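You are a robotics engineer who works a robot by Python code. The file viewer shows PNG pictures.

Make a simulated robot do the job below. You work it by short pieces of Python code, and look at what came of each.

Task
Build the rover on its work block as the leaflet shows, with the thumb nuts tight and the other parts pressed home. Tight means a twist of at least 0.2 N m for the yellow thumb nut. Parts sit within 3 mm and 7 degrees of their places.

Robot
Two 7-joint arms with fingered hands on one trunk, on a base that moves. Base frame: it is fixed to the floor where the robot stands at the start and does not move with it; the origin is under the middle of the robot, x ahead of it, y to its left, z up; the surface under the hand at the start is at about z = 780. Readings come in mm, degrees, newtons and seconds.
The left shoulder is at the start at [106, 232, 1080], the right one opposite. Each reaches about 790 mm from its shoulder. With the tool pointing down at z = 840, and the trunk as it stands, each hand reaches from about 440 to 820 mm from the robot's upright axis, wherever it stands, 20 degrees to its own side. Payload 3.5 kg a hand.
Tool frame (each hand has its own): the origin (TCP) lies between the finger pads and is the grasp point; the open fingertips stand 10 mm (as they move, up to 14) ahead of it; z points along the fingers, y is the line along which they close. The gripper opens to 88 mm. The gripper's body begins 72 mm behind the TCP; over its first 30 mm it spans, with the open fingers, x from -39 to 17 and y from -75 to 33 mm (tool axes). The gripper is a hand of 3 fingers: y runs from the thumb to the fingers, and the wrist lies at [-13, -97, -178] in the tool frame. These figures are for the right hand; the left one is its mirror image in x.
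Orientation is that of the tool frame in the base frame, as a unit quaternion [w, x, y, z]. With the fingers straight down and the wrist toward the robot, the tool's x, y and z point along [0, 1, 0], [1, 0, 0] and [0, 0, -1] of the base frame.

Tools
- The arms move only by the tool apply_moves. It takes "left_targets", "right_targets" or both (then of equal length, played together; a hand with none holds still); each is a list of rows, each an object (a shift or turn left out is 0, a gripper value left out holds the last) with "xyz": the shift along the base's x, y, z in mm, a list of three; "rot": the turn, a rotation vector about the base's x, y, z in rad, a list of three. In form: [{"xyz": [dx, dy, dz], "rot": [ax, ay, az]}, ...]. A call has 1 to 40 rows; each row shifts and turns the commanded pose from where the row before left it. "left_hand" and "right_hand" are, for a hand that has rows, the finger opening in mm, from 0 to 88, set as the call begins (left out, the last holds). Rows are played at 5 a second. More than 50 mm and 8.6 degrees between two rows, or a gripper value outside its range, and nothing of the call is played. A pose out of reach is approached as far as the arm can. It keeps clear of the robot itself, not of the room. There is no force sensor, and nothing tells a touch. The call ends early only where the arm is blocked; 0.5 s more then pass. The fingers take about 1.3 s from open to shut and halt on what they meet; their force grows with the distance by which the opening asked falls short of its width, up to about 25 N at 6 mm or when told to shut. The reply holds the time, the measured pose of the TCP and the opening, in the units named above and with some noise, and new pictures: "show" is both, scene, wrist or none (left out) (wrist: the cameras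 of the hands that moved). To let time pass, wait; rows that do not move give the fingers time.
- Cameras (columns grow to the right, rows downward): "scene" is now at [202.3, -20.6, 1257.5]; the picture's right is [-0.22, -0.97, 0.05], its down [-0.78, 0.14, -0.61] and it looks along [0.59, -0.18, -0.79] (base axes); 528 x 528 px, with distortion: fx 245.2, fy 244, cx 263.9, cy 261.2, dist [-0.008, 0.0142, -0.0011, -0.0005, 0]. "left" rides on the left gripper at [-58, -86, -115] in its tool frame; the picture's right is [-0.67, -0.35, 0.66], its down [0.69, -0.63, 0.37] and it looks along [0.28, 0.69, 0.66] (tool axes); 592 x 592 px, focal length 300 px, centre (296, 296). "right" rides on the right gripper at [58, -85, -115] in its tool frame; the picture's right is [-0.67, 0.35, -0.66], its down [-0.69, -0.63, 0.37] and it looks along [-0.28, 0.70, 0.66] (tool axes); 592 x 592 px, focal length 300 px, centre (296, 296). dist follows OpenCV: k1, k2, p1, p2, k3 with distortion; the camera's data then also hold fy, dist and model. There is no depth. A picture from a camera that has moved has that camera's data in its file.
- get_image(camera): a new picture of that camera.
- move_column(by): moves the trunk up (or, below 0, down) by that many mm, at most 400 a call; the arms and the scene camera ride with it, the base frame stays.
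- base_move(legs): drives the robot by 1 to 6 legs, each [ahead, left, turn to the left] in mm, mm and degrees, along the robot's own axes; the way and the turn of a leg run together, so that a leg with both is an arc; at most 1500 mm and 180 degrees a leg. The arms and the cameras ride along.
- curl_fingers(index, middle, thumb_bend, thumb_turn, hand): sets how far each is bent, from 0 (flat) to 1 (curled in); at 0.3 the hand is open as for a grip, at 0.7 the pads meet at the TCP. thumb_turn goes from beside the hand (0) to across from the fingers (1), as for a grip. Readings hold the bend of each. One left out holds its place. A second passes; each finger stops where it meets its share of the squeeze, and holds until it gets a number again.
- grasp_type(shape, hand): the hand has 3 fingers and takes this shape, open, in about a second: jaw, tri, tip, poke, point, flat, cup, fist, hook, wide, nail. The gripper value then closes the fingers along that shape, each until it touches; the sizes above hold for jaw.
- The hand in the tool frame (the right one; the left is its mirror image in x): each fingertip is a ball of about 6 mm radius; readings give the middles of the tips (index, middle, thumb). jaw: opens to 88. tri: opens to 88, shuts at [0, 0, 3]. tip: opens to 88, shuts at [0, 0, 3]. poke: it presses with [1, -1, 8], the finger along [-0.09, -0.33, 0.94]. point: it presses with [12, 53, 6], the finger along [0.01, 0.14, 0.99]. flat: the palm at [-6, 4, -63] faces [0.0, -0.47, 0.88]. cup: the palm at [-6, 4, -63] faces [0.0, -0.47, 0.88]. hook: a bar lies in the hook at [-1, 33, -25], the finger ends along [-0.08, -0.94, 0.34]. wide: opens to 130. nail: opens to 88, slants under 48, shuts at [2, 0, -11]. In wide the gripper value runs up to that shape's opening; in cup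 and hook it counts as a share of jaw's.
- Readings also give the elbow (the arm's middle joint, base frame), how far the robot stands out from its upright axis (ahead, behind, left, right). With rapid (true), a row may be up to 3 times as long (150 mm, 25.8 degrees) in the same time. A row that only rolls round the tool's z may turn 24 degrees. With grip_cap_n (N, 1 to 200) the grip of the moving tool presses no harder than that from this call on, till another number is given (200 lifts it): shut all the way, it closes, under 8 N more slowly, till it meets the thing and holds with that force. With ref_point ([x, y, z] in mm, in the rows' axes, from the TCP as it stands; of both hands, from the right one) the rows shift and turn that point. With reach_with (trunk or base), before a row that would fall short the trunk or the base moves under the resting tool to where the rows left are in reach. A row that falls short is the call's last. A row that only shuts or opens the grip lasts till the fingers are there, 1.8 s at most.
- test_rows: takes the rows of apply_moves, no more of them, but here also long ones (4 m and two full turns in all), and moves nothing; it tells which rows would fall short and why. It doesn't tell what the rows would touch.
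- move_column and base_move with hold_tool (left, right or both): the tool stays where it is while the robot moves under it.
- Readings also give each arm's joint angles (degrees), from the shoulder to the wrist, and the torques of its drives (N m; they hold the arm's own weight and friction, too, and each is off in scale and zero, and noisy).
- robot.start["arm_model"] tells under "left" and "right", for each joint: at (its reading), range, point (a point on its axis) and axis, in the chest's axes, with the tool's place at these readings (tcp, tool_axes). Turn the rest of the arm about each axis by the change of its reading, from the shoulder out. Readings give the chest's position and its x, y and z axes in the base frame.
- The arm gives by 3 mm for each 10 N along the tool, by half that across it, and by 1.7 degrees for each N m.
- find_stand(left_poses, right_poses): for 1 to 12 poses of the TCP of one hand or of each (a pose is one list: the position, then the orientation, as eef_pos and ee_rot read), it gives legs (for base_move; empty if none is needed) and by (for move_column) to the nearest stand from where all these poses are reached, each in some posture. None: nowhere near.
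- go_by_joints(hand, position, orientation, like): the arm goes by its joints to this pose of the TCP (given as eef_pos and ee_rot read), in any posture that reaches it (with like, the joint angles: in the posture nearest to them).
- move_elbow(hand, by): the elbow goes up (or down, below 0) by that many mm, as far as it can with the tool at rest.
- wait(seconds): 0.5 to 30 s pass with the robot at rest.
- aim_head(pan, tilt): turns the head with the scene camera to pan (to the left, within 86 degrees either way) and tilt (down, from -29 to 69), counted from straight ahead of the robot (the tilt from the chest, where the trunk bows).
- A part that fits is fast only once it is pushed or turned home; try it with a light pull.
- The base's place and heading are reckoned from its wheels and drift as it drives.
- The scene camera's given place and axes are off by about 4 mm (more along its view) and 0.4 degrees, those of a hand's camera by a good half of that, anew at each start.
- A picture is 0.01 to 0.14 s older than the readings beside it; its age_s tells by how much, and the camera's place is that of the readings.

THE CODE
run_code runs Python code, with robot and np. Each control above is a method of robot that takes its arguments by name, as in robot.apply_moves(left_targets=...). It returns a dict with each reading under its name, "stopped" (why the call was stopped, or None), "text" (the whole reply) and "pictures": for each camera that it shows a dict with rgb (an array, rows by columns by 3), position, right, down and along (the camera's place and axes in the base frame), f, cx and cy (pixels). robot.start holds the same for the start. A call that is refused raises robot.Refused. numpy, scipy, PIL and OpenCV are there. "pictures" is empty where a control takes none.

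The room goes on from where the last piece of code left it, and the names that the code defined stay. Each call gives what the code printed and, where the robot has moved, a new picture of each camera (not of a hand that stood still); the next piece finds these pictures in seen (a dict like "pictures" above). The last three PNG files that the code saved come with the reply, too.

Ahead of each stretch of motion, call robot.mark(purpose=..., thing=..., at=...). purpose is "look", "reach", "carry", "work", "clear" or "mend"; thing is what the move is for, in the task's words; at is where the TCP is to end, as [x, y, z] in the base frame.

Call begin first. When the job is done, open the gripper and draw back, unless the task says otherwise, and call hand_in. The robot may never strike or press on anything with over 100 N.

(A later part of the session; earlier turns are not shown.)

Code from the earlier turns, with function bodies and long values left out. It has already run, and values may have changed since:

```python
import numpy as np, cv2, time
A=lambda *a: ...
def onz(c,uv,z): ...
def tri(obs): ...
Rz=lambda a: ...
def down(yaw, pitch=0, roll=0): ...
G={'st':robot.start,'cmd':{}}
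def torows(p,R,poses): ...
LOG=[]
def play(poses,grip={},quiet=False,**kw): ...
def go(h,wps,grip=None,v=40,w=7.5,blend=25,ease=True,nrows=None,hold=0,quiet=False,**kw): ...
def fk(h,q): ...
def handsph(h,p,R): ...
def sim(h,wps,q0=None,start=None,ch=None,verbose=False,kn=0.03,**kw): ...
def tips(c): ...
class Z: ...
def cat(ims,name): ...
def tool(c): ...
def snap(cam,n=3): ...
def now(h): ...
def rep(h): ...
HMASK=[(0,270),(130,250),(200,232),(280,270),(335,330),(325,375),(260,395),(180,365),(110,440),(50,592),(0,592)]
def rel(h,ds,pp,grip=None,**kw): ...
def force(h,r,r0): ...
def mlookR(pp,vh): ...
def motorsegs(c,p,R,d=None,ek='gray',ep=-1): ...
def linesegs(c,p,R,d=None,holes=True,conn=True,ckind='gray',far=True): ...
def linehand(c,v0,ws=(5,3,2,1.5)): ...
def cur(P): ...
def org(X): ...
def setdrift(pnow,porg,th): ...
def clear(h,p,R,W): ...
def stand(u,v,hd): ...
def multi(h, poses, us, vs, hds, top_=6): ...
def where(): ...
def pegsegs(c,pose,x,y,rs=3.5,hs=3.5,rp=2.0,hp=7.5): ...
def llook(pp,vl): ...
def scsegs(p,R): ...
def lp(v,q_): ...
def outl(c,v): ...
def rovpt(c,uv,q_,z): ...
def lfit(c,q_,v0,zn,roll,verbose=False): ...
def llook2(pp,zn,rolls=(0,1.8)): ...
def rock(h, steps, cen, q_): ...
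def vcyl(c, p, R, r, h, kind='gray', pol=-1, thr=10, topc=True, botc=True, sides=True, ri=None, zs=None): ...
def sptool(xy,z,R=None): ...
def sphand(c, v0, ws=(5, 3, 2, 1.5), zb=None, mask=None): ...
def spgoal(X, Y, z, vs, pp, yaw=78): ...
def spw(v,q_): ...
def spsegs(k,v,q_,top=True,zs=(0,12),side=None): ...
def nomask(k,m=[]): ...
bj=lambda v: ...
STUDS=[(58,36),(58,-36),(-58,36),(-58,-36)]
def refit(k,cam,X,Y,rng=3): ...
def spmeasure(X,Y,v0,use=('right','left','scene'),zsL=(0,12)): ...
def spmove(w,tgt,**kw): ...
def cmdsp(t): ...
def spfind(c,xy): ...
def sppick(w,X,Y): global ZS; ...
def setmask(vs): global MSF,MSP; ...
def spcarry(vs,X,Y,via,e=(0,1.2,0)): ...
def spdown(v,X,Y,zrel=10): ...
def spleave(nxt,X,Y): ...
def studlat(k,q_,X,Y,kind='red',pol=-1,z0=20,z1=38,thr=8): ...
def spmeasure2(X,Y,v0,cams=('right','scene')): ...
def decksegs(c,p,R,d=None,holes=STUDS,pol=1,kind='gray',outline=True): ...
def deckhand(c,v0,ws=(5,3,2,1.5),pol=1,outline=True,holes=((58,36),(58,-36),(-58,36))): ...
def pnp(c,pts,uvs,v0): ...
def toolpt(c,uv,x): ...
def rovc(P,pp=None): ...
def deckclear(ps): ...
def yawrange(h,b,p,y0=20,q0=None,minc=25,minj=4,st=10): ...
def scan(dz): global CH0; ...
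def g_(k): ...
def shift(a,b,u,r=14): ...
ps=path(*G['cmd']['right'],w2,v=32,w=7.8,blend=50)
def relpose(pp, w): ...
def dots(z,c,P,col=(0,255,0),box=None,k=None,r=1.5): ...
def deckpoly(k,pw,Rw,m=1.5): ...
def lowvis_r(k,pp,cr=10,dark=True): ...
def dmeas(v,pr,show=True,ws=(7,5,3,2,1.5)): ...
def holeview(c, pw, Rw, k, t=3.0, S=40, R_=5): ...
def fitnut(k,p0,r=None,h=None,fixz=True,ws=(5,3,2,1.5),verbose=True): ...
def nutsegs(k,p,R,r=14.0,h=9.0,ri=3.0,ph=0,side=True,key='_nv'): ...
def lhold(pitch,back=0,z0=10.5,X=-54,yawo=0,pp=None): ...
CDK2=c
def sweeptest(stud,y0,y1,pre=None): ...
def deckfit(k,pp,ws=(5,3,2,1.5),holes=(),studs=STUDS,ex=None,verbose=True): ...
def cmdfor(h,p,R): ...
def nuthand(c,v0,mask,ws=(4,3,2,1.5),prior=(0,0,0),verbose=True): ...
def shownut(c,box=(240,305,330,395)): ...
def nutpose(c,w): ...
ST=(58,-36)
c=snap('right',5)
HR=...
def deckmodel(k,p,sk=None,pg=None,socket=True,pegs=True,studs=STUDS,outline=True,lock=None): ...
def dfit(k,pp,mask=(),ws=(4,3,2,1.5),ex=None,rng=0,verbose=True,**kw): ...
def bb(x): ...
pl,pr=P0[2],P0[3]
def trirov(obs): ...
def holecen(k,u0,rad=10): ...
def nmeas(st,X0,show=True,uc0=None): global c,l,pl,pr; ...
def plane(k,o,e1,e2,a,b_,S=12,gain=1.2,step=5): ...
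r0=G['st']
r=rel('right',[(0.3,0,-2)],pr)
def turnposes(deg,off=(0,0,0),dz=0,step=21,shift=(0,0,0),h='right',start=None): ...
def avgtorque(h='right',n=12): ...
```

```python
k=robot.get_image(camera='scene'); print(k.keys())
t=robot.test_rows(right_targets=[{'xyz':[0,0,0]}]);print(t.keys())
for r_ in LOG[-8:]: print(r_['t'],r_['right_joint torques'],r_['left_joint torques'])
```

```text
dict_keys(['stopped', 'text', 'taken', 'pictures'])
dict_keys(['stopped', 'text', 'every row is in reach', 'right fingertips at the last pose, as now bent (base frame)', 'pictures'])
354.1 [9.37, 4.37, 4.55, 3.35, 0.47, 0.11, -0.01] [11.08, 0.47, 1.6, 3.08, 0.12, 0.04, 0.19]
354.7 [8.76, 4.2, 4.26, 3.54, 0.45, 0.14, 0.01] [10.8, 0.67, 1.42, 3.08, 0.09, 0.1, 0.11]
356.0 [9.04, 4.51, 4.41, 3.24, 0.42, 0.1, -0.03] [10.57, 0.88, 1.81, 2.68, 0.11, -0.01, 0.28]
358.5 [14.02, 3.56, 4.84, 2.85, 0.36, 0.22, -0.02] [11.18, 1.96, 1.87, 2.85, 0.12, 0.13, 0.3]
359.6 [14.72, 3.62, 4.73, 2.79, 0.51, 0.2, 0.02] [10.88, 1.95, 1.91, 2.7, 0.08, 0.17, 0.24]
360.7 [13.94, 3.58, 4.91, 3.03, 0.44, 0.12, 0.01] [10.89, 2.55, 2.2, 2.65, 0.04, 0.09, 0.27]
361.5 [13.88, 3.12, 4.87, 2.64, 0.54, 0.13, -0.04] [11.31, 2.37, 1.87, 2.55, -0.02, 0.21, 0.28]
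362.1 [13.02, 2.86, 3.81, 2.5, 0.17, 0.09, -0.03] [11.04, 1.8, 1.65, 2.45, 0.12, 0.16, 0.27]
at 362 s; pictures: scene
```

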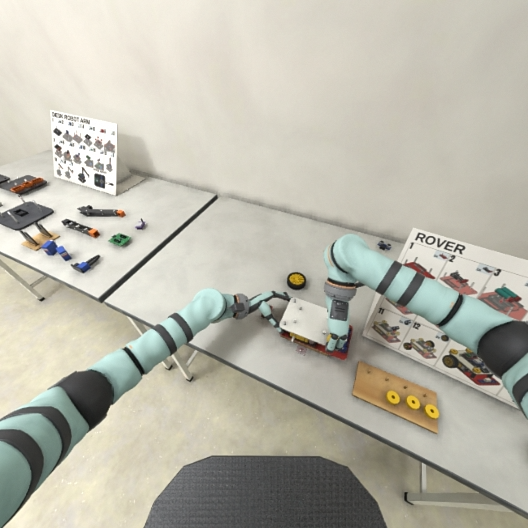

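```python
q=A(G['st']['right_joint angles']);p_,R_,pts,axs=fk('right',q)
print('j7 axis in tool',R_.T@axs[6],'point',R_.T@(pts[6]-p_),'lever (m)',R_.T@np.cross(axs[6],p_-pts[6])/1000)
ps=turnposes(-84,(0.5,-1.2,0),dz=0.2)
try: r=play({'right':ps})
except robot.Refused as e: print('refused',e)
print(r['right_joint torques'],r['left_joint torques'])
X=nmeas(ST,47.5)
```

```text
j7 axis in tool [0.  0.6 0.8] point [ -12.62  -63.75 -133.87] lever (m) [ 0.03  0.01 -0.01]
t=363.4 right p=[445.5 138.8 856.5] ypr=[98.1 -0.1  0. ] err=[-2.3 -0.6  1.6] rerr=[0.2 0.1 0.2] w=20.3 q=[27, 45, -27, 112, 101, -89, -13] stop=None
[8.93, 3.52, 3.74, 4.04, 0.64, 0.77, 0.02] [11.33, 0.57, 2.01, 2.75, 0.17, 0.29, 0.28]
pr [488.4 188.6 812.7 -98.5] 41 pl [491.8 189.8 808.6 -99. ] nut [ 56.57 -35.07  47.5 ] left failed offset [-1.43  0.43 47.5 ] in tool [ 0.3 -0.8 -3.7]
at 363 s; pictures: scene, right, a.png
```

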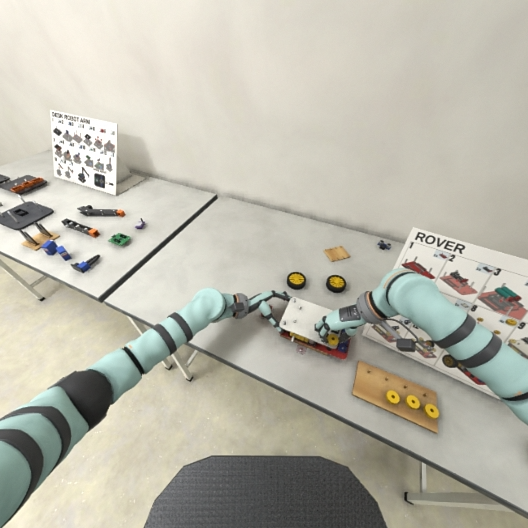

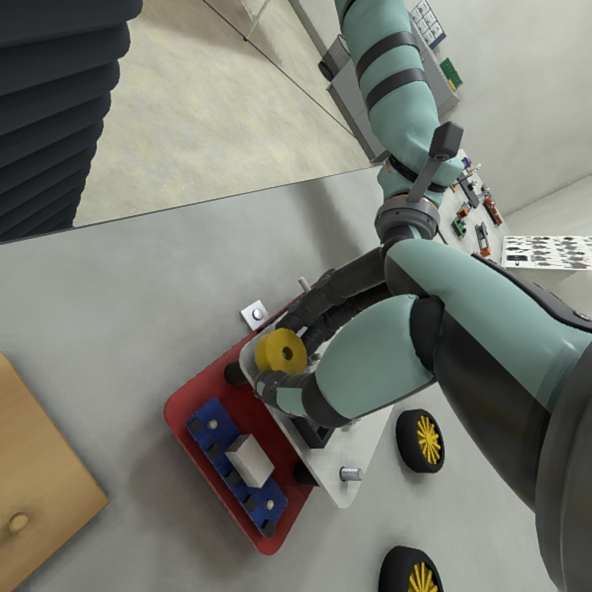

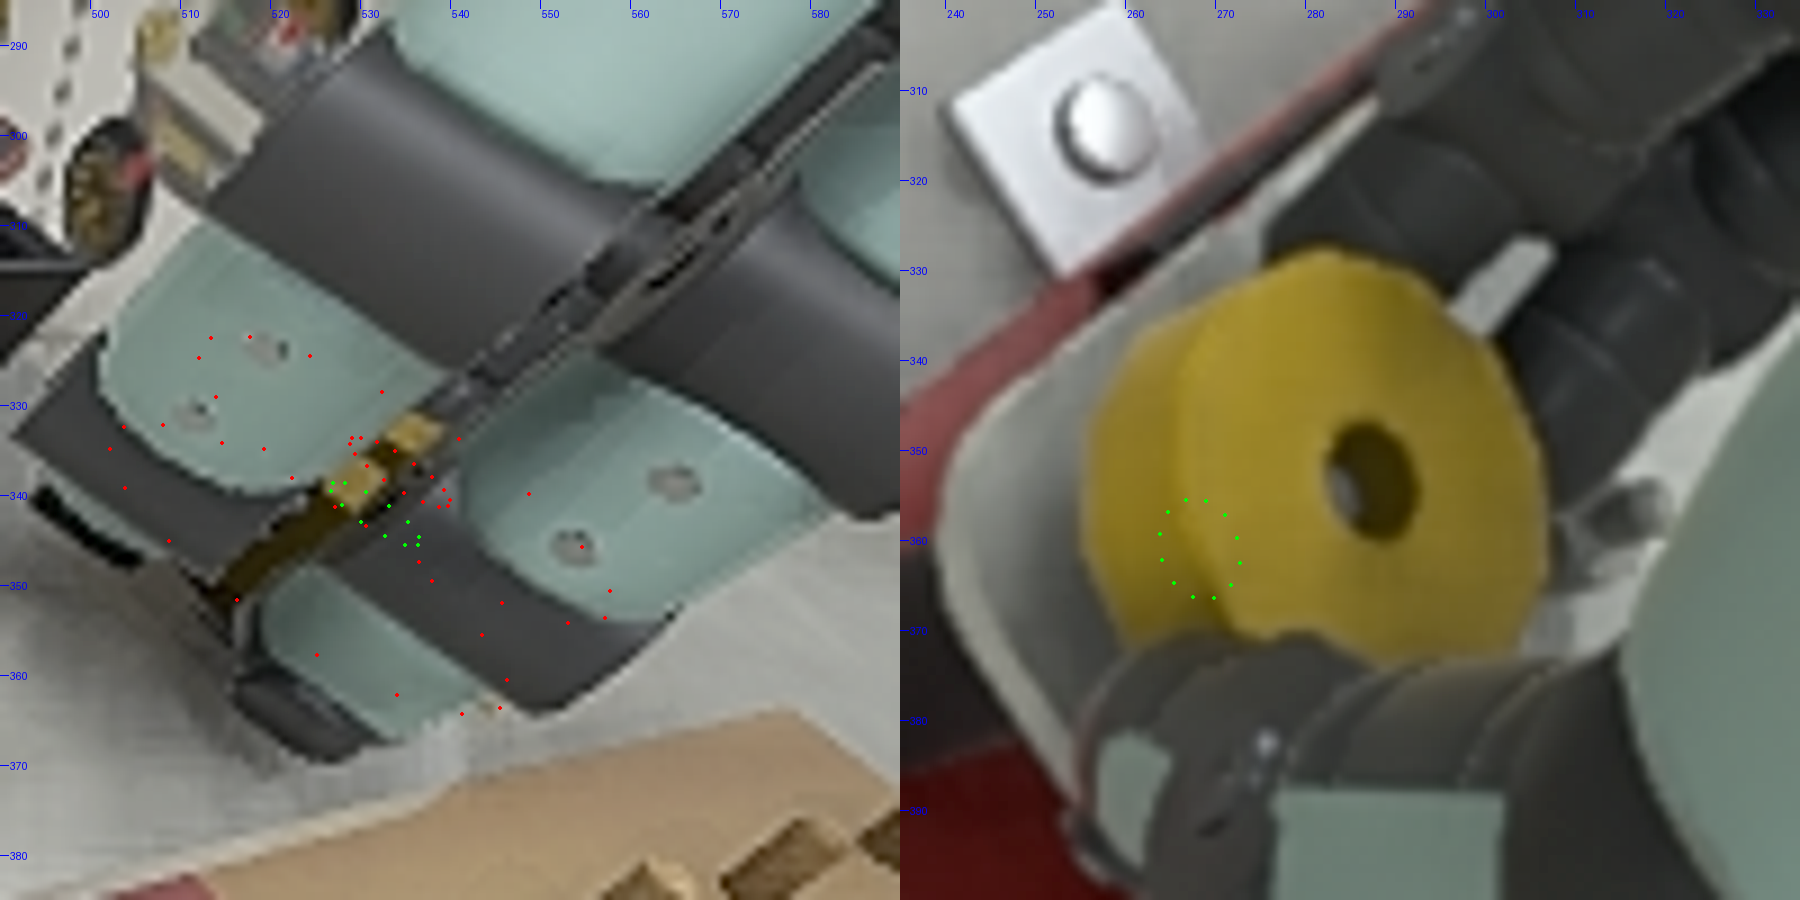

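```python
def holedepth(k,uc,ztop):
    # rectified view on the nut's top plane, horizontal axis = away from the camera
    P=onz(k,uc,ztop);d=P-k['position'];tn=np.linalg.norm(d[:2])/-d[2];e1=A(d[0],d[1],0);e1/=np.linalg.norm(e1);e2=np.cross((0,0,1),e1)
    return plane(k,P,e1,e2,(-5,5),(-5,5),S=40,gain=2.0,step=1),tn
p,R=tool(c);uc=holecen(c,(287.5,353));I,tn=holedepth(c,uc,p[2]+4.2);print(tn);HD=[I];I.save('a.png')
def handsgap(pR,RR):
    pLn,RLn=now('left');m=1e9
    for a,ra in handsph('right',pR,RR)+[(pR+RR@A(-13,-97,-178),57)]:
        for b_,rb in handsph('left',pLn,RLn)[1:]+[(pLn+RLn@A(13,-97,-178),57)]: m=min(m,np.linalg.norm(a-b_)-ra-rb)
    return round(m)
for st in STUDS:
    print(st,[(y,handsgap(rovc((*st,42),pr),down(y))) for y in range(-60,301,30)])
pc,Rc=G['cmd']['right']
for dg in (172,190):
    ps=turnposes(dg,dz=0,step=23);ps=[(p_+A(0,0,z_),R_) for (p_,R_),z_ in zip(ps,[8]+[10]*(len(ps)-2)+[4])]
    try: t=robot.test_rows(right_targets=torows(pc,Rc,ps));print(t['text'])
    except robot.Refused as e: print('refused',e)
sim('right',[(pc,Rz(a)@Rc) for a in (60,120,172)],verbose=True,w=20,blend=0)
```

```text
0.9255976557319894
(58, 36) [(-60, 100), (-30, 96), (0, 118), (30, 106), (60, 98), (90, 96), (120, 101), (150, 112), (180, 120), (210, 107), (240, 100), (270, 98), (300, 100)]
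(58, -36) [(-60, 73), (-30, 86), (0, 120), (30, 109), (60, 102), (90, 102), (120, 109), (150, 120), (180, 120), (210, 109), (240, 94), (270, 80), (300, 73)]
(-58, 36) [(-60, 12), (-30, 12), (0, 12), (30, 12), (60, 12), (90, 11), (120, 12), (150, 12), (180, 12), (210, 12), (240, 12), (270, 12), (300, 12)]
(-58, -36) [(-60, 13), (-30, 6), (0, 20), (30, 18), (60, 15), (90, 18), (120, 20), (150, 20), (180, 20), (210, 20), (240, 17), (270, 7), (300, 13)]
every row is in reach
right fingertips at the last pose, as now bent (base frame): [[452.0, 123.0, 857.0], [438.0, 124.0, 858.0], [447.0, 154.0, 858.0]]
every row is in reach
right fingertips at the last pose, as now bent (base frame): [[456.0, 126.0, 857.0], [443.0, 122.0, 858.0], [442.0, 154.0, 858.0]]
[448. 139. 855.] [106.  -0.  -0.] True [ 31.  45. -30. 108. 106. -91. -21.] [113. 438. 120.] [ 320. -180.  992.]
[448. 139. 855.] [121.  -0.  -0.] True [ 36.  45. -34. 103. 116. -97. -32.] [100. 420. 120.] [ 340. -169. 1004.]
[448. 139. 855.] [139.  -0.  -0.] True [  43.   44.  -40.   96.  127. -107.  -44.] [ 94. 404. 120.] [ 363. -149. 1019.]
[448. 139. 855.] [157.  -0.  -0.] True [  49.   43.  -47.   91.  136. -117.  -53.] [ 96. 396. 120.] [ 384. -127. 1035.]
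[448. 139. 855.] [175.  -0.  -0.] True [  56.   41.  -54.   87.  143. -126.  -62.] [ 85. 398. 120.] [ 401. -105. 1051.]
[448. 139. 855.] [-167.   -0.   -0.] True [  61.   39.  -62.   85.  147. -133.  -72.] [ 93. 410. 120.] [ 414.  -83. 1068.]
[448. 139. 855.] [-149.   -0.   -0.] True [  67.   38.  -69.   85.  149. -139.  -81.] [118. 413. 120.] [ 423.  -65. 1084.]
[448. 139. 855.] [-131.   -0.   -0.] True [  71.   36.  -75.   87.  148. -142.  -91.] [136. 424. 120.] [ 430.  -51. 1097.]
[448. 139. 855.] [-113.   -0.   -0.] True [  73.   36.  -80.   92.  144. -145. -101.] [129. 445. 120.] [ 433.  -42. 1107.]
[448. 139. 855.] [-98.  -0.  -0.] True [  75.   36.  -83.   96.  139. -145. -111.] [124. 467. 120.] [ 435.  -40. 1113.]
[448. 139. 855.] [-90.  -0.  -0.] True [  76.   36.  -85.   99.  135. -144. -117.] [122. 477. 120.] [ 436.  -39. 1118.]
sim right rows 11 ok True clear leaf/wall/table [ 85. 396. 120.] jointmargin 15 q [  76.   36.  -85.   99.  135. -144. -117.] elbow [ 436.  -39. 1118.]
at 363 s; pictures: scene, a.png
```

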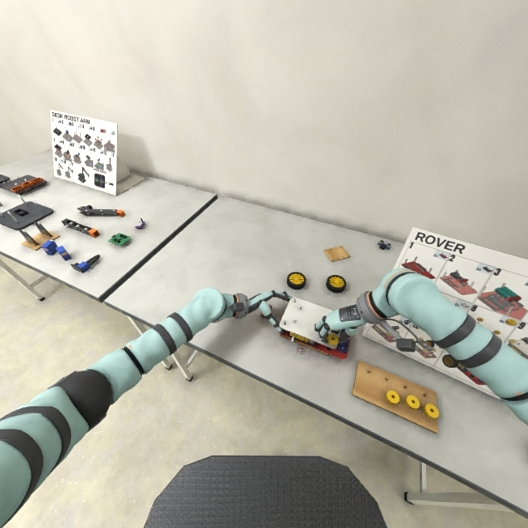

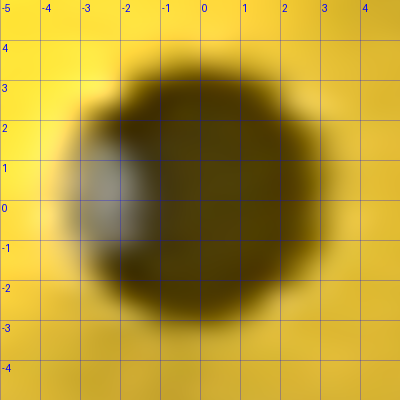

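```python
def retposes(deg,zend,lift=10,off=(0,0,0),shift=(0,0,0),step=23.5):
    pc,Rc=G['cmd']['right'];ps=turnposes(deg,off,step=step,shift=shift);n=len(ps)
    zs=[lift*0.8]+[lift]*(n-2)+[zend+(lift-zend)*0.3]
    return [(pc+A(0,0,1),Rc),(pc+A(0,0,3),Rc)]+[(p_+A(0,0,z_),R_) for (p_,R_),z_ in zip(ps,zs)]+[(ps[-1][0]+A(0,0,zend),ps[-1][1])]
robot.mark(purpose='work',thing='yellow thumb nut',at=[float(x) for x in now('right')[0]])
CLO=G['cmd']['right']
ps=retposes(180,3.0,lift=12)
try: r=play({'right':ps},{'right':35})
except robot.Refused as e: print('refused',e)
print(r['right_joint torques'],r['right_fingertips'])
X=nmeas(ST,47.8)
```

```text
refused row 3 steps farther than a row can; nothing moved
[8.93, 3.52, 3.74, 4.04, 0.64, 0.77, 0.02] [[5.4, 14.2, 3.3], [-9.2, 12.5, 1.6], [0.6, -17.7, 1.6]]
pr [488.4 188.7 812.7 -98.6] 41 pl [491.8 189.8 808.6 -99. ] nut [ 56.85 -35.16  47.8 ] left failed offset [-1.15  0.34 47.8 ] in tool [ 0.5 -1.1 -4. ]
at 363 s; pictures: scene, a.png
```

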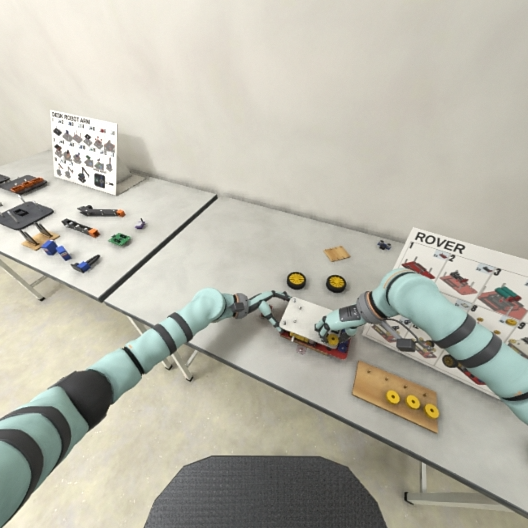

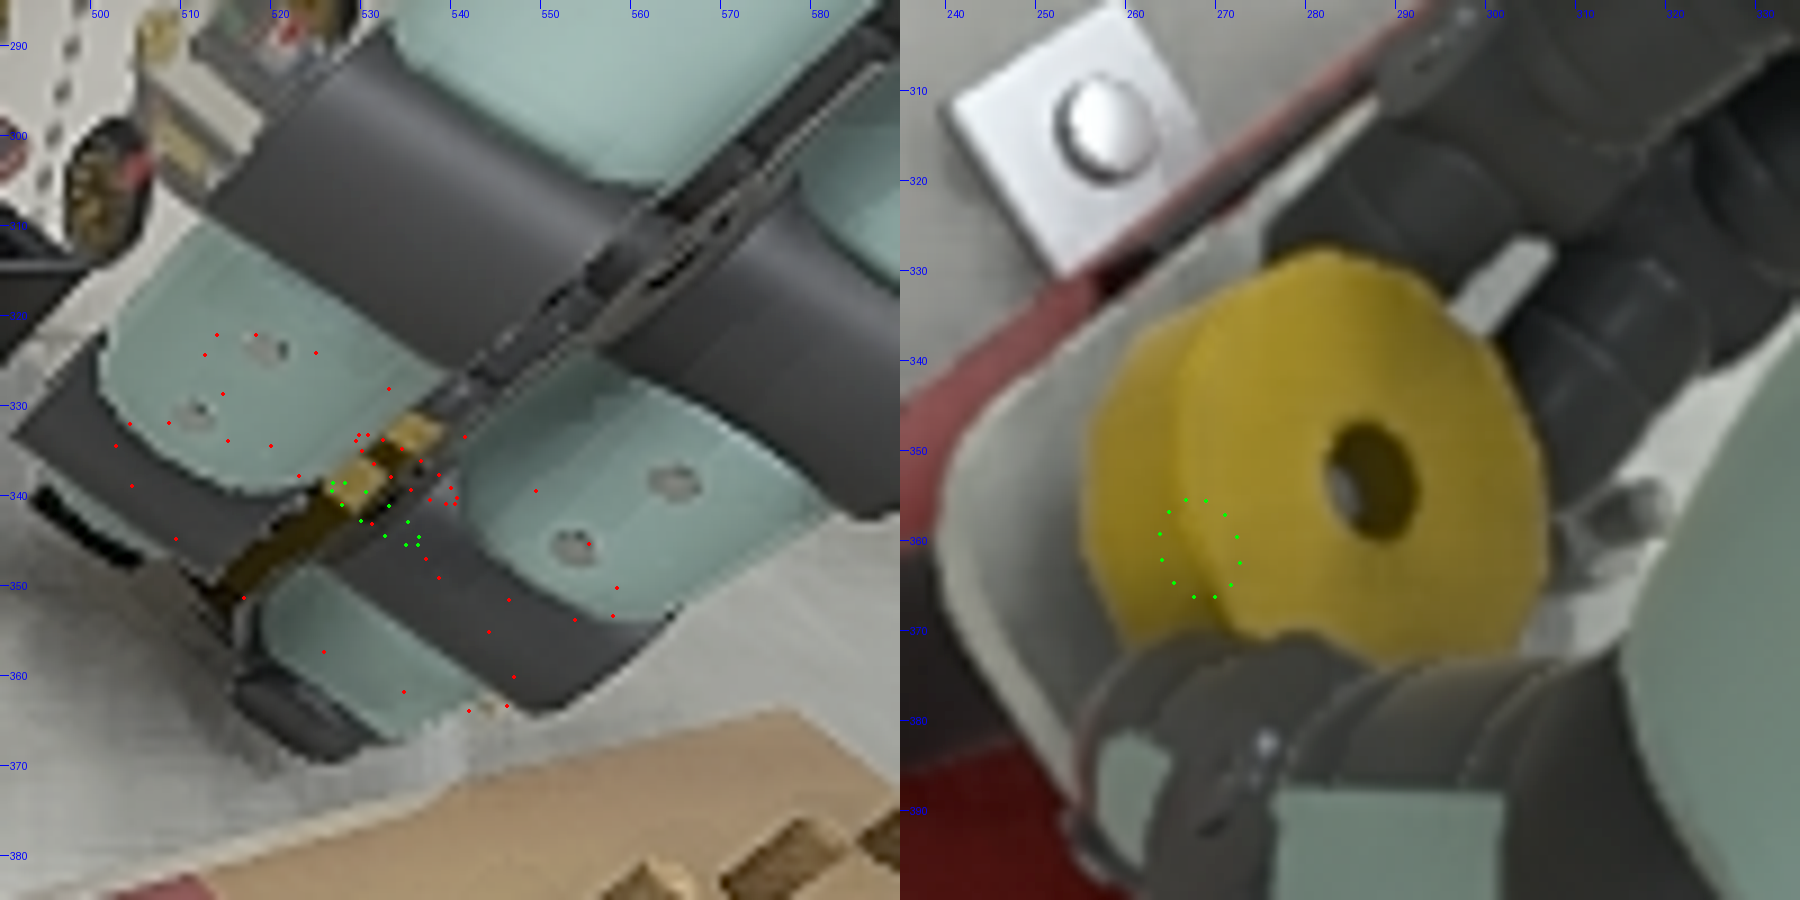

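```python
def retposes(deg,zend,lift=10,shift=(0,0,0),step=23.5):
    pc,Rc=G['cmd']['right'];sh=A(shift)
    out=[(pc+A(0,0,1.5),Rc),(pc+A(0,0,lift*0.5),Rc),(pc+A(0,0,lift),Rz(8)@Rc)]
    n=int(np.ceil((deg-16)/step))
    out+=[(pc+A(0,0,lift),Rz(a)@Rc) for a in np.linspace(8,deg-8,n+1)[1:]]
    out+=[(pc+sh+A(0,0,(lift+zend)/2),Rz(deg)@Rc),(pc+sh+A(0,0,zend),Rz(deg)@Rc)]
    return out
ps=retposes(180,3.0,lift=12)
r=play({'right':ps},{'right':35})
print(r['right_joint torques'],r['right_fingertips'])
c=snap('right',5);l=snap('left',5)
pr=dfit(c,pr,HR,rng=4);pl=dfit(l,pl,[HMASK])
cat([Z(l,(490,285,590,385),9,1.2).im,Z(c,(235,300,335,400),9,1.2).im],'a.png')
```

```text
t=366.2 right p=[445.6 138.  858.6] ypr=[-81.9   0.1  -0.3] err=[-2.2 -1.3  0.8] rerr=[-0.4  0.2  0.2] w=35.3 q=[80, 37, -91, 103, 130, -138, -125] stop=None
[15.15, 2.44, 4.91, 0.79, 0.08, -0.32, -0.02] [[6.1, 24.1, 2.7], [-8.5, 22.8, 2.7], [-0.4, -24.2, 2.1]]
fit [478.07 187.79 811.11 -93.02] n 57 / 98 med 0.09 sd [0.03 0.08 0.07 0.05]
fit [490.2  188.47 808.   -99.55] n 44 / 98 med 0.34 sd [0.09 0.23 0.12 0.08]
at 366 s; pictures: scene, right, left, a.png
```

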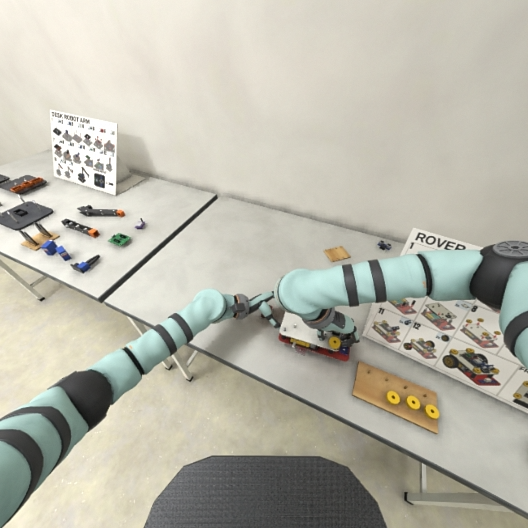

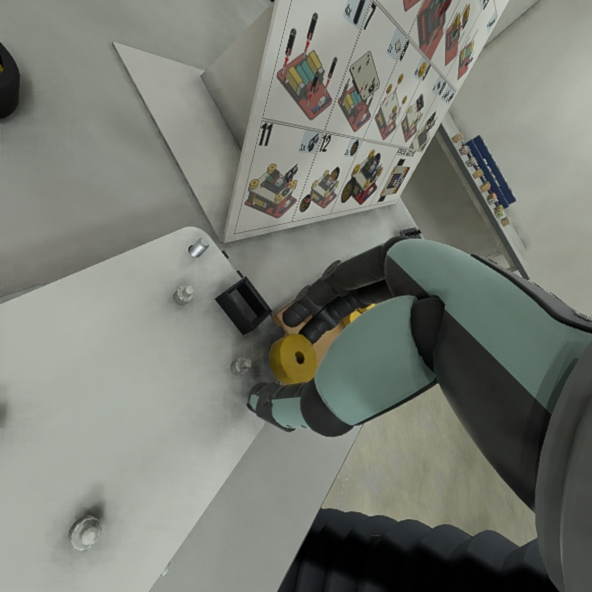

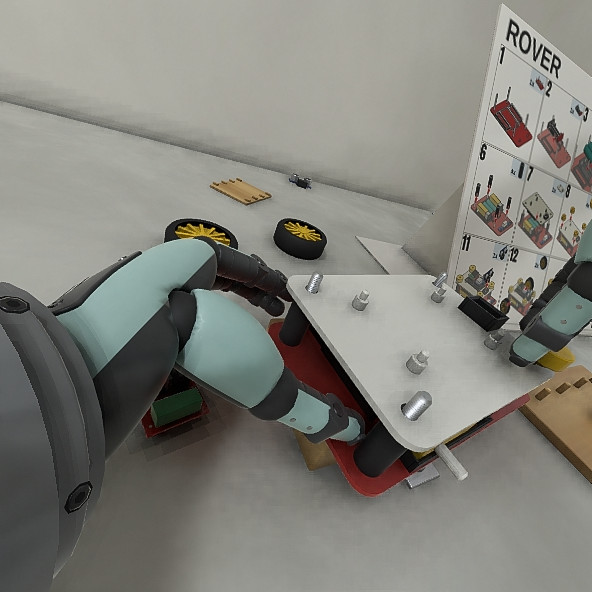

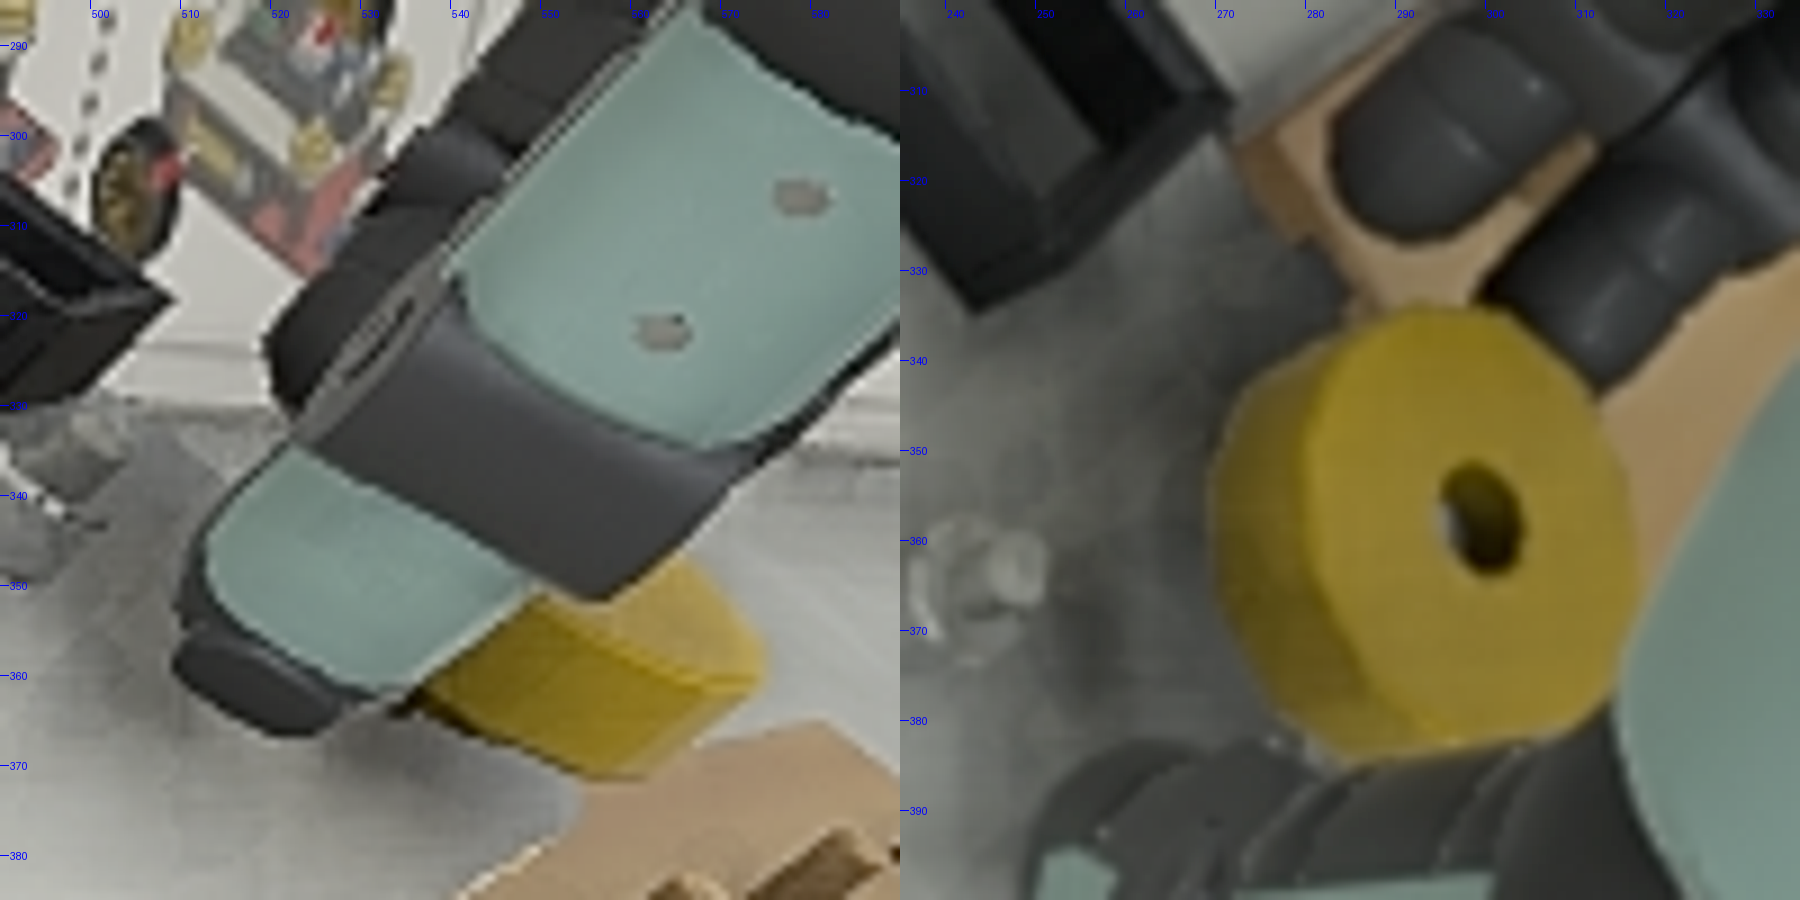

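```python
print(G['st']['left_fingertips'],G['st']['left_gripper_width']);rep('left')
pl=dfit(l,pr+A(3,1,-3,-0.7),[HMASK],rng=5)
print('left tips in rover',((tips(l)-pl[:3])@Rz(pl[3])).round(1))
for r_ in LOG[-12:]: print(r_['t'],np.round(r_['left_eef_pos'],1),r_['left_gripper_width'],r_['left_fingertips'])
z=Z(l,(220,240,590,510),4,1.2)
for s_ in G['segs']: dots(z,l,s_[0],(255,0,0),box=(220,240),k=4)
dots(z,l,tips(l),box=(220,240),k=4,r=3);z.save('a.png')
s=snap('scene',5);Z(s,(250,275,375,385),8,1.1).save('b.png')
```

```text
[[-4.6, 43.0, 3.2], [8.8, 42.5, 2.8], [0.2, -43.0, 2.6]] 74.5
t=366.2 left p=[504.4 251.9 819.7] ypr=[-11.   -0.1 -64.9] err=[-1.6  0.9  0.8] rerr=[-0.   0.2  0. ] w=74.5 q=[40, 20, -44, 68, 118, -43, 7] stop=None
fit [483.17 189.43 809.18 -93.67] n 61 / 98 med 0.08 sd [0.04 0.1  0.07 0.05]
left tips in rover [[-53.4  59.2  13.2]
 [-59.4  59.5   1.3]
 [-67.  -25.7   9.3]]
350.7 [503.1 248.  819.8] 108.3 [[-4.7, 60.6, -3.9], [8.7, 60.5, -2.0], [0.0, -60.5, -3.9]]
352.6 [502.4 250.6 821.9] 79.6 [[-4.1, 45.1, 2.9], [8.8, 47.5, 3.6], [-0.2, -47.5, 1.2]]
354.1 [502.3 250.6 821.9] 79.5 [[-5.0, 45.2, 3.7], [8.8, 47.5, 3.6], [-0.2, -47.5, 1.2]]
354.7 [502.2 250.5 821.9] 79.5 [[-5.0, 45.2, 3.7], [8.8, 47.5, 3.6], [-0.2, -47.5, 1.2]]
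356.0 [502.4 250.4 822. ] 79.4 [[-5.0, 45.2, 3.7], [8.8, 47.5, 3.6], [0.2, -47.9, 1.3]]
358.5 [502.1 250.5 821.9] 79.0 [[-5.0, 45.2, 3.7], [8.8, 47.5, 3.6], [-1.0, -46.5, 2.3]]
359.6 [502.1 250.4 822. ] 78.9 [[-5.0, 45.2, 3.7], [8.6, 46.4, 3.0], [-1.0, -46.5, 2.3]]
360.7 [502.1 250.4 822. ] 78.9 [[-5.0, 45.2, 3.7], [8.6, 46.4, 3.0], [0.0, -47.3, 2.1]]
361.5 [502.  250.3 822. ] 78.9 [[-5.0, 45.2, 3.7], [8.6, 46.4, 3.0], [0.0, -47.3, 2.1]]
362.1 [502.4 249.7 821.7] 79.1 [[-5.0, 44.0, 2.7], [8.6, 46.4, 3.0], [0.0, -47.3, 2.1]]
363.4 [502.6 250.1 821.7] 79.1 [[-4.3, 44.5, 4.1], [8.6, 46.4, 3.0], [0.0, -47.3, 2.1]]
366.2 [503.4 249.9 820.5] 74.5 [[-4.6, 43.0, 3.2], [8.8, 42.5, 2.8], [0.2, -43.0, 2.6]]
at 366 s; pictures: a.png, b.png
```

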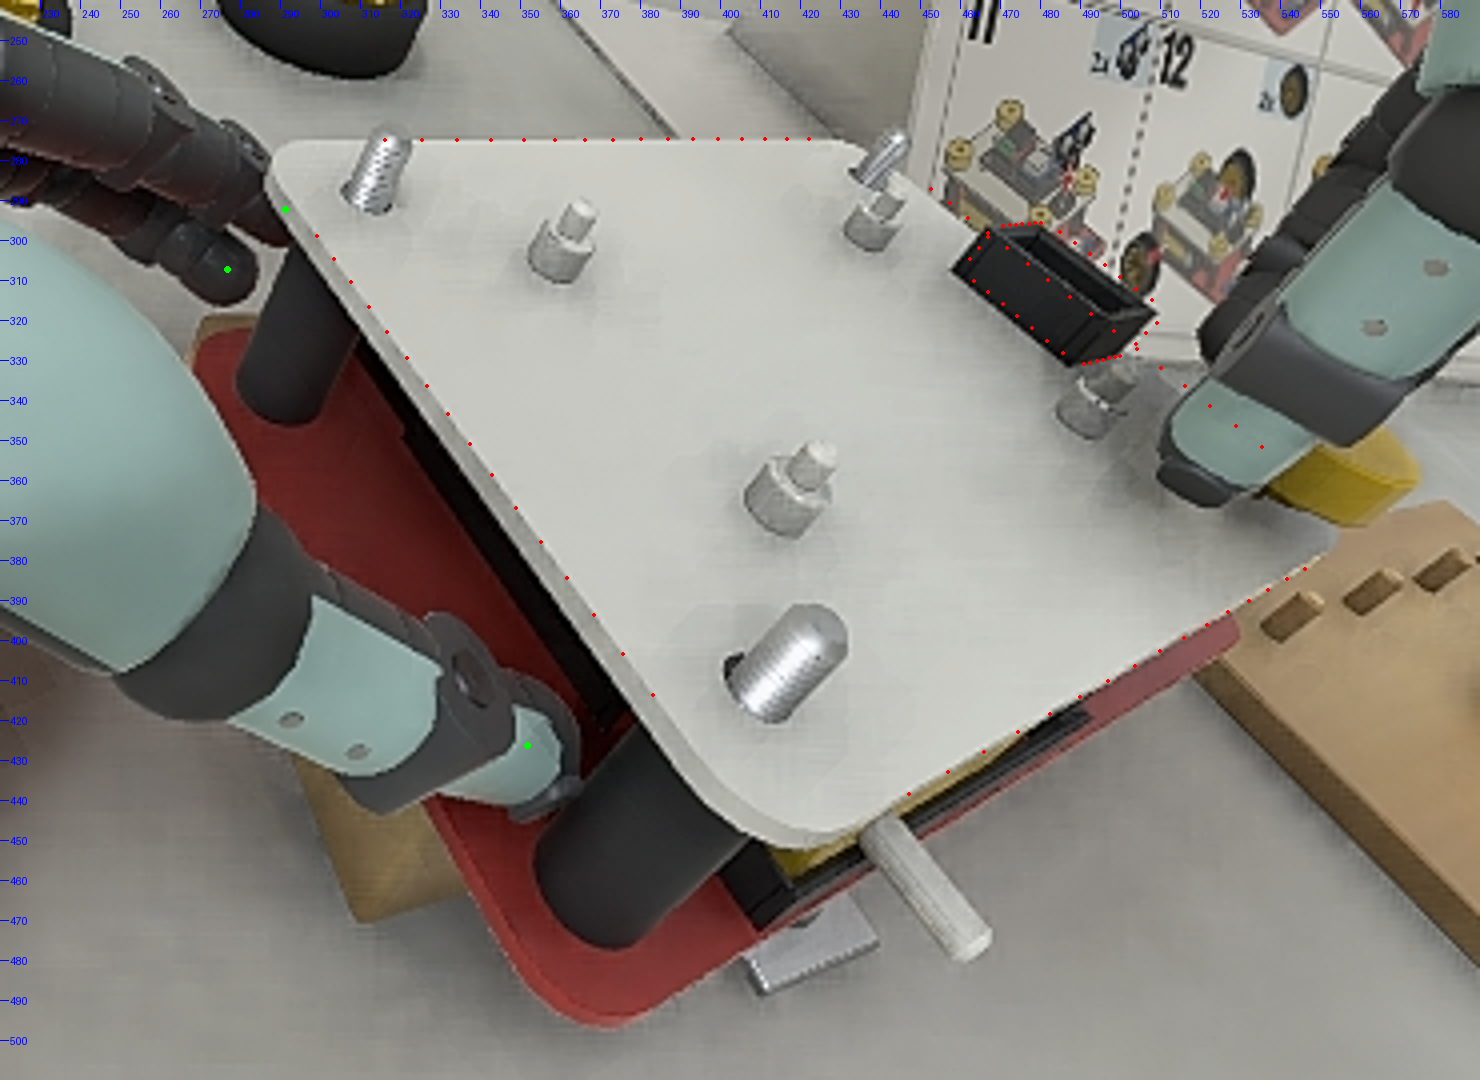

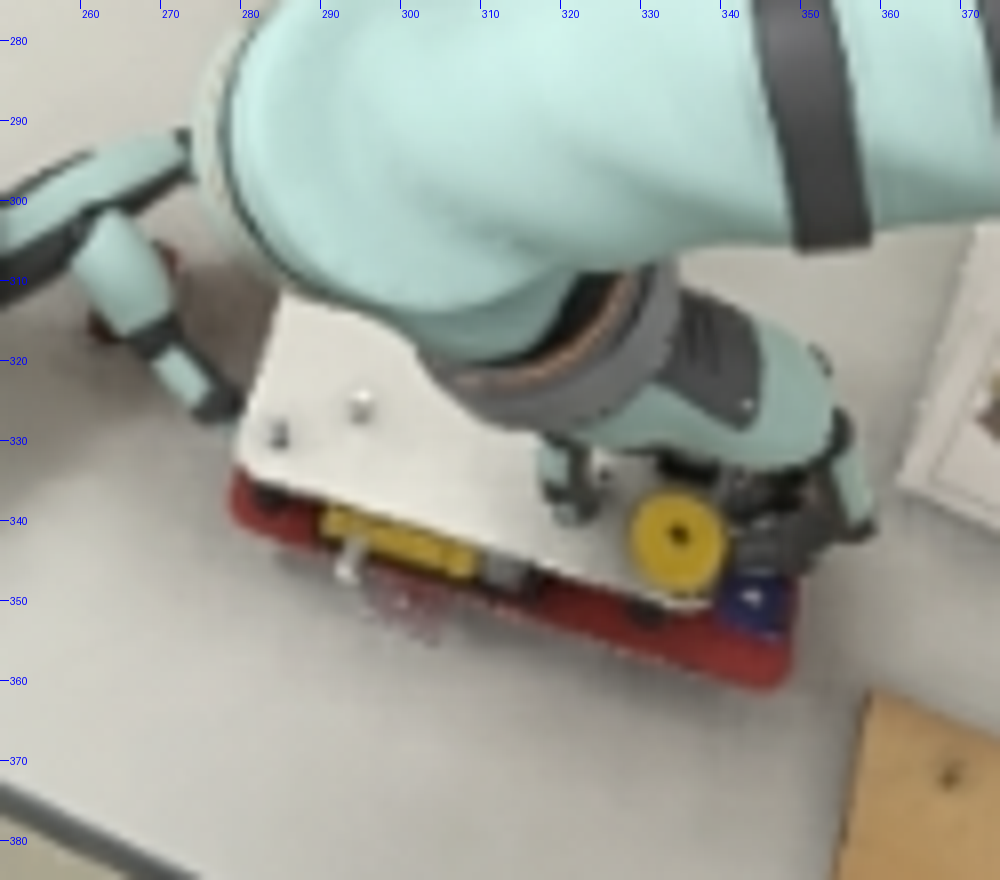

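```python
PL0=A(494.0,194.3,809.0,-101.0)   # the rover's first place, in the left hand's measure
print('driver top',tri([(CDK2,(375,507)),(s,(266.5,308.5))]))
lc,Lc=G['cmd']['left'];pc,Rc=G['cmd']['right']
pH,RH=lhold(30,0,z0=-2.3,X=-49,pp=PL0);pH2=pH+Rz(PL0[3])@A(0,-7,0)
print(((pH2+np.array([(-5.7,69.9,-11.6),(8.3,65,-8.3),(0,-70,-12.3)])@RH.T-pl[:3])@Rz(pl[3])).round(1))
robot.mark(purpose='mend',thing='rover',at=[float(x) for x in pH2])
r=play({'left':[(lc-Lc[:,2]*d,Lc) for d in (8,20,27)],'right':[(pc+A(0,0,z),Rc) for z in (5,11,14)]})
pc2,Rc2=cmdfor('left',pH2,RH)
wl=[(pc2-RH[:,2]*30,Rc2),(pc2,Rc2)]
sim('left',wl,v=12,blend=10)
r=go('left',wl,v=9,w=3,blend=8,grip=130)
l=snap('left',5);pl=dfit(l,pl,[HMASK],rng=3)
print('left tips in rover',((tips(l)-pl[:3])@Rz(pl[3])).round(1))
```

```text
driver top (array([523.21, 311.13, 802.07]), [0.8, 0.2])
[[-53.3  80.1   8.3]
 [-58.   75.7  -5.5]
 [-74.5 -58.3   3.7]]
t=367.3 left p=[509.3 275.3 831.6] ypr=[-11.1  -0.1 -64.8] err=[-1.5  0.3  1.2] rerr=[0.1 0.2 0. ] w=74.5 q=[40, 22, -43, 69, 120, -46, 8] stop=None
t=367.3 right p=[446.6 136.9 872.4] ypr=[-82.    0.1  -0.3] err=[-1.2 -2.4  0.5] rerr=[-0.5  0.2  0. ] w=35.3 q=[82, 38, -91, 105, 132, -138, -125] stop=None
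sim left rows 6 ok True clear leaf/wall/table [205. 467.  24.] jointmargin 40 q [ 38.  17. -41.  69. 105. -44.  12.] elbow [171. 521. 942.]
t=369.2 left p=[495.2 243.1 805.6] ypr=[-10.9  -0.  -60.2] err=[-2.8 -0.3  0.1] rerr=[-0.1  0.3  0.1] w=130.1 q=[40, 21, -49, 71, 111, -38, 10] stop=None
fit [483.3  190.02 808.5  -93.91] n 71 / 98 med 0.16 sd [0.04 0.1  0.05 0.04]
left tips in rover [[-53.1  79.1   7.4]
 [-58.5  80.1  -5. ]
 [-74.  -61.5   3.5]]
at 369 s; pictures: scene, right, left
```

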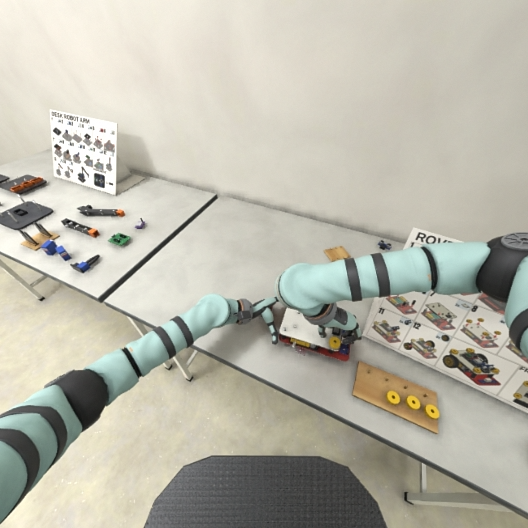

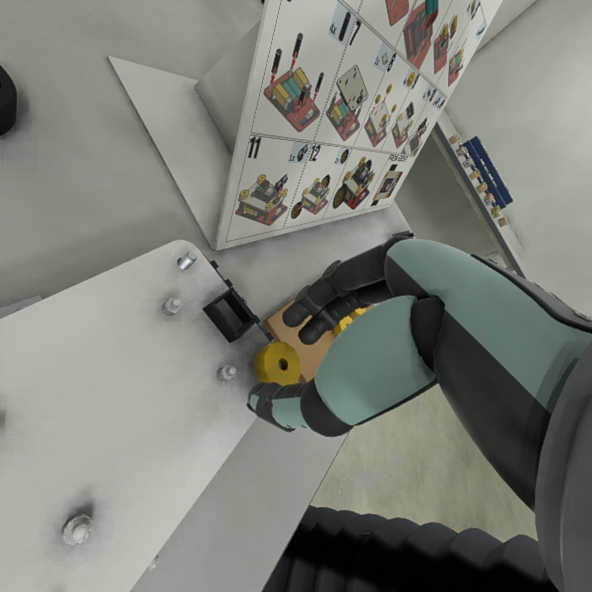

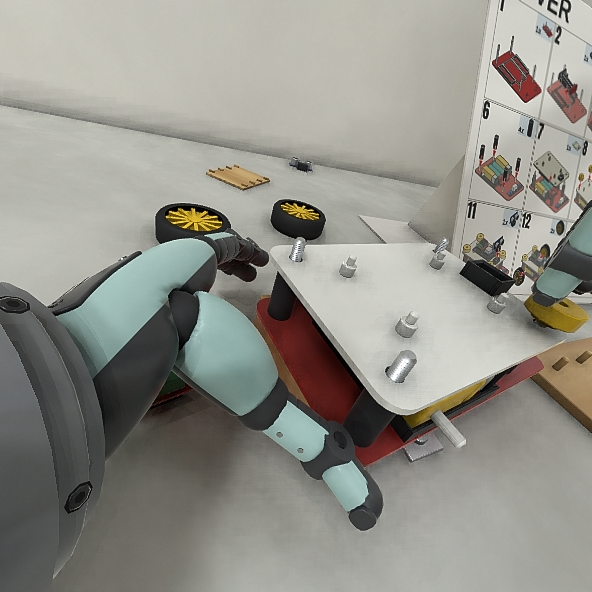

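```python
r=rel('left',[(5,0,0),(10,0,0)],PL0)
r0=r
r=rel('left',[(0,2,0),(0,5,0),(0,7,0),(0,7,0),(0,7,0)],PL0,grip=88,grip_cap_n=15)
print(r['left_fingertips'],force('left',r,r0))
l=snap('left',5);pl=dfit(l,PL0+A(-1,-6,0,-1),[HMASK],rng=9)
print('left tips in rover',((tips(l)-pl[:3])@Rz(pl[3])).round(1))
z=Z(l,(220,210,590,510),4,1.2)
for s_ in G['segs']: dots(z,l,s_[0],(255,0,0),box=(220,210),k=4)
dots(z,l,tips(l),box=(220,210),k=4,r=3);z.save('a.png')
```

```text
t=369.8 left p=[492.2 233.1 805.2] ypr=[-11.1   0.1 -60.3] err=[-3.8 -0.5 -0.3] rerr=[-0.3  0.2 -0.1] w=130.1 q=[40, 21, -50, 72, 109, -36, 12] stop=None
t=371.3 left p=[502.1 233.8 808.4] ypr=[-11.1   0.  -60.2] err=[-0.8  1.5  2.9] rerr=[-0.1  0.2 -0.1] w=94.7 q=[42, 20, -49, 69, 110, -37, 11] stop=None
[[-4.7, 46.7, 2.7], [9.7, 46.3, 3.2], [-4.5, -55.1, -2.0]] [-0.2 -3.8 -5.3]
fit [488.   185.37 809.59 -98.53] n 69 / 98 med 0.12 sd [0.03 0.12 0.06 0.04]
left tips in rover [[-43.2  53.2   1.6]
 [-49.9  53.1 -11.2]
 [-51.9 -48.3   3.7]]
at 371 s; pictures: scene, left, a.png
```

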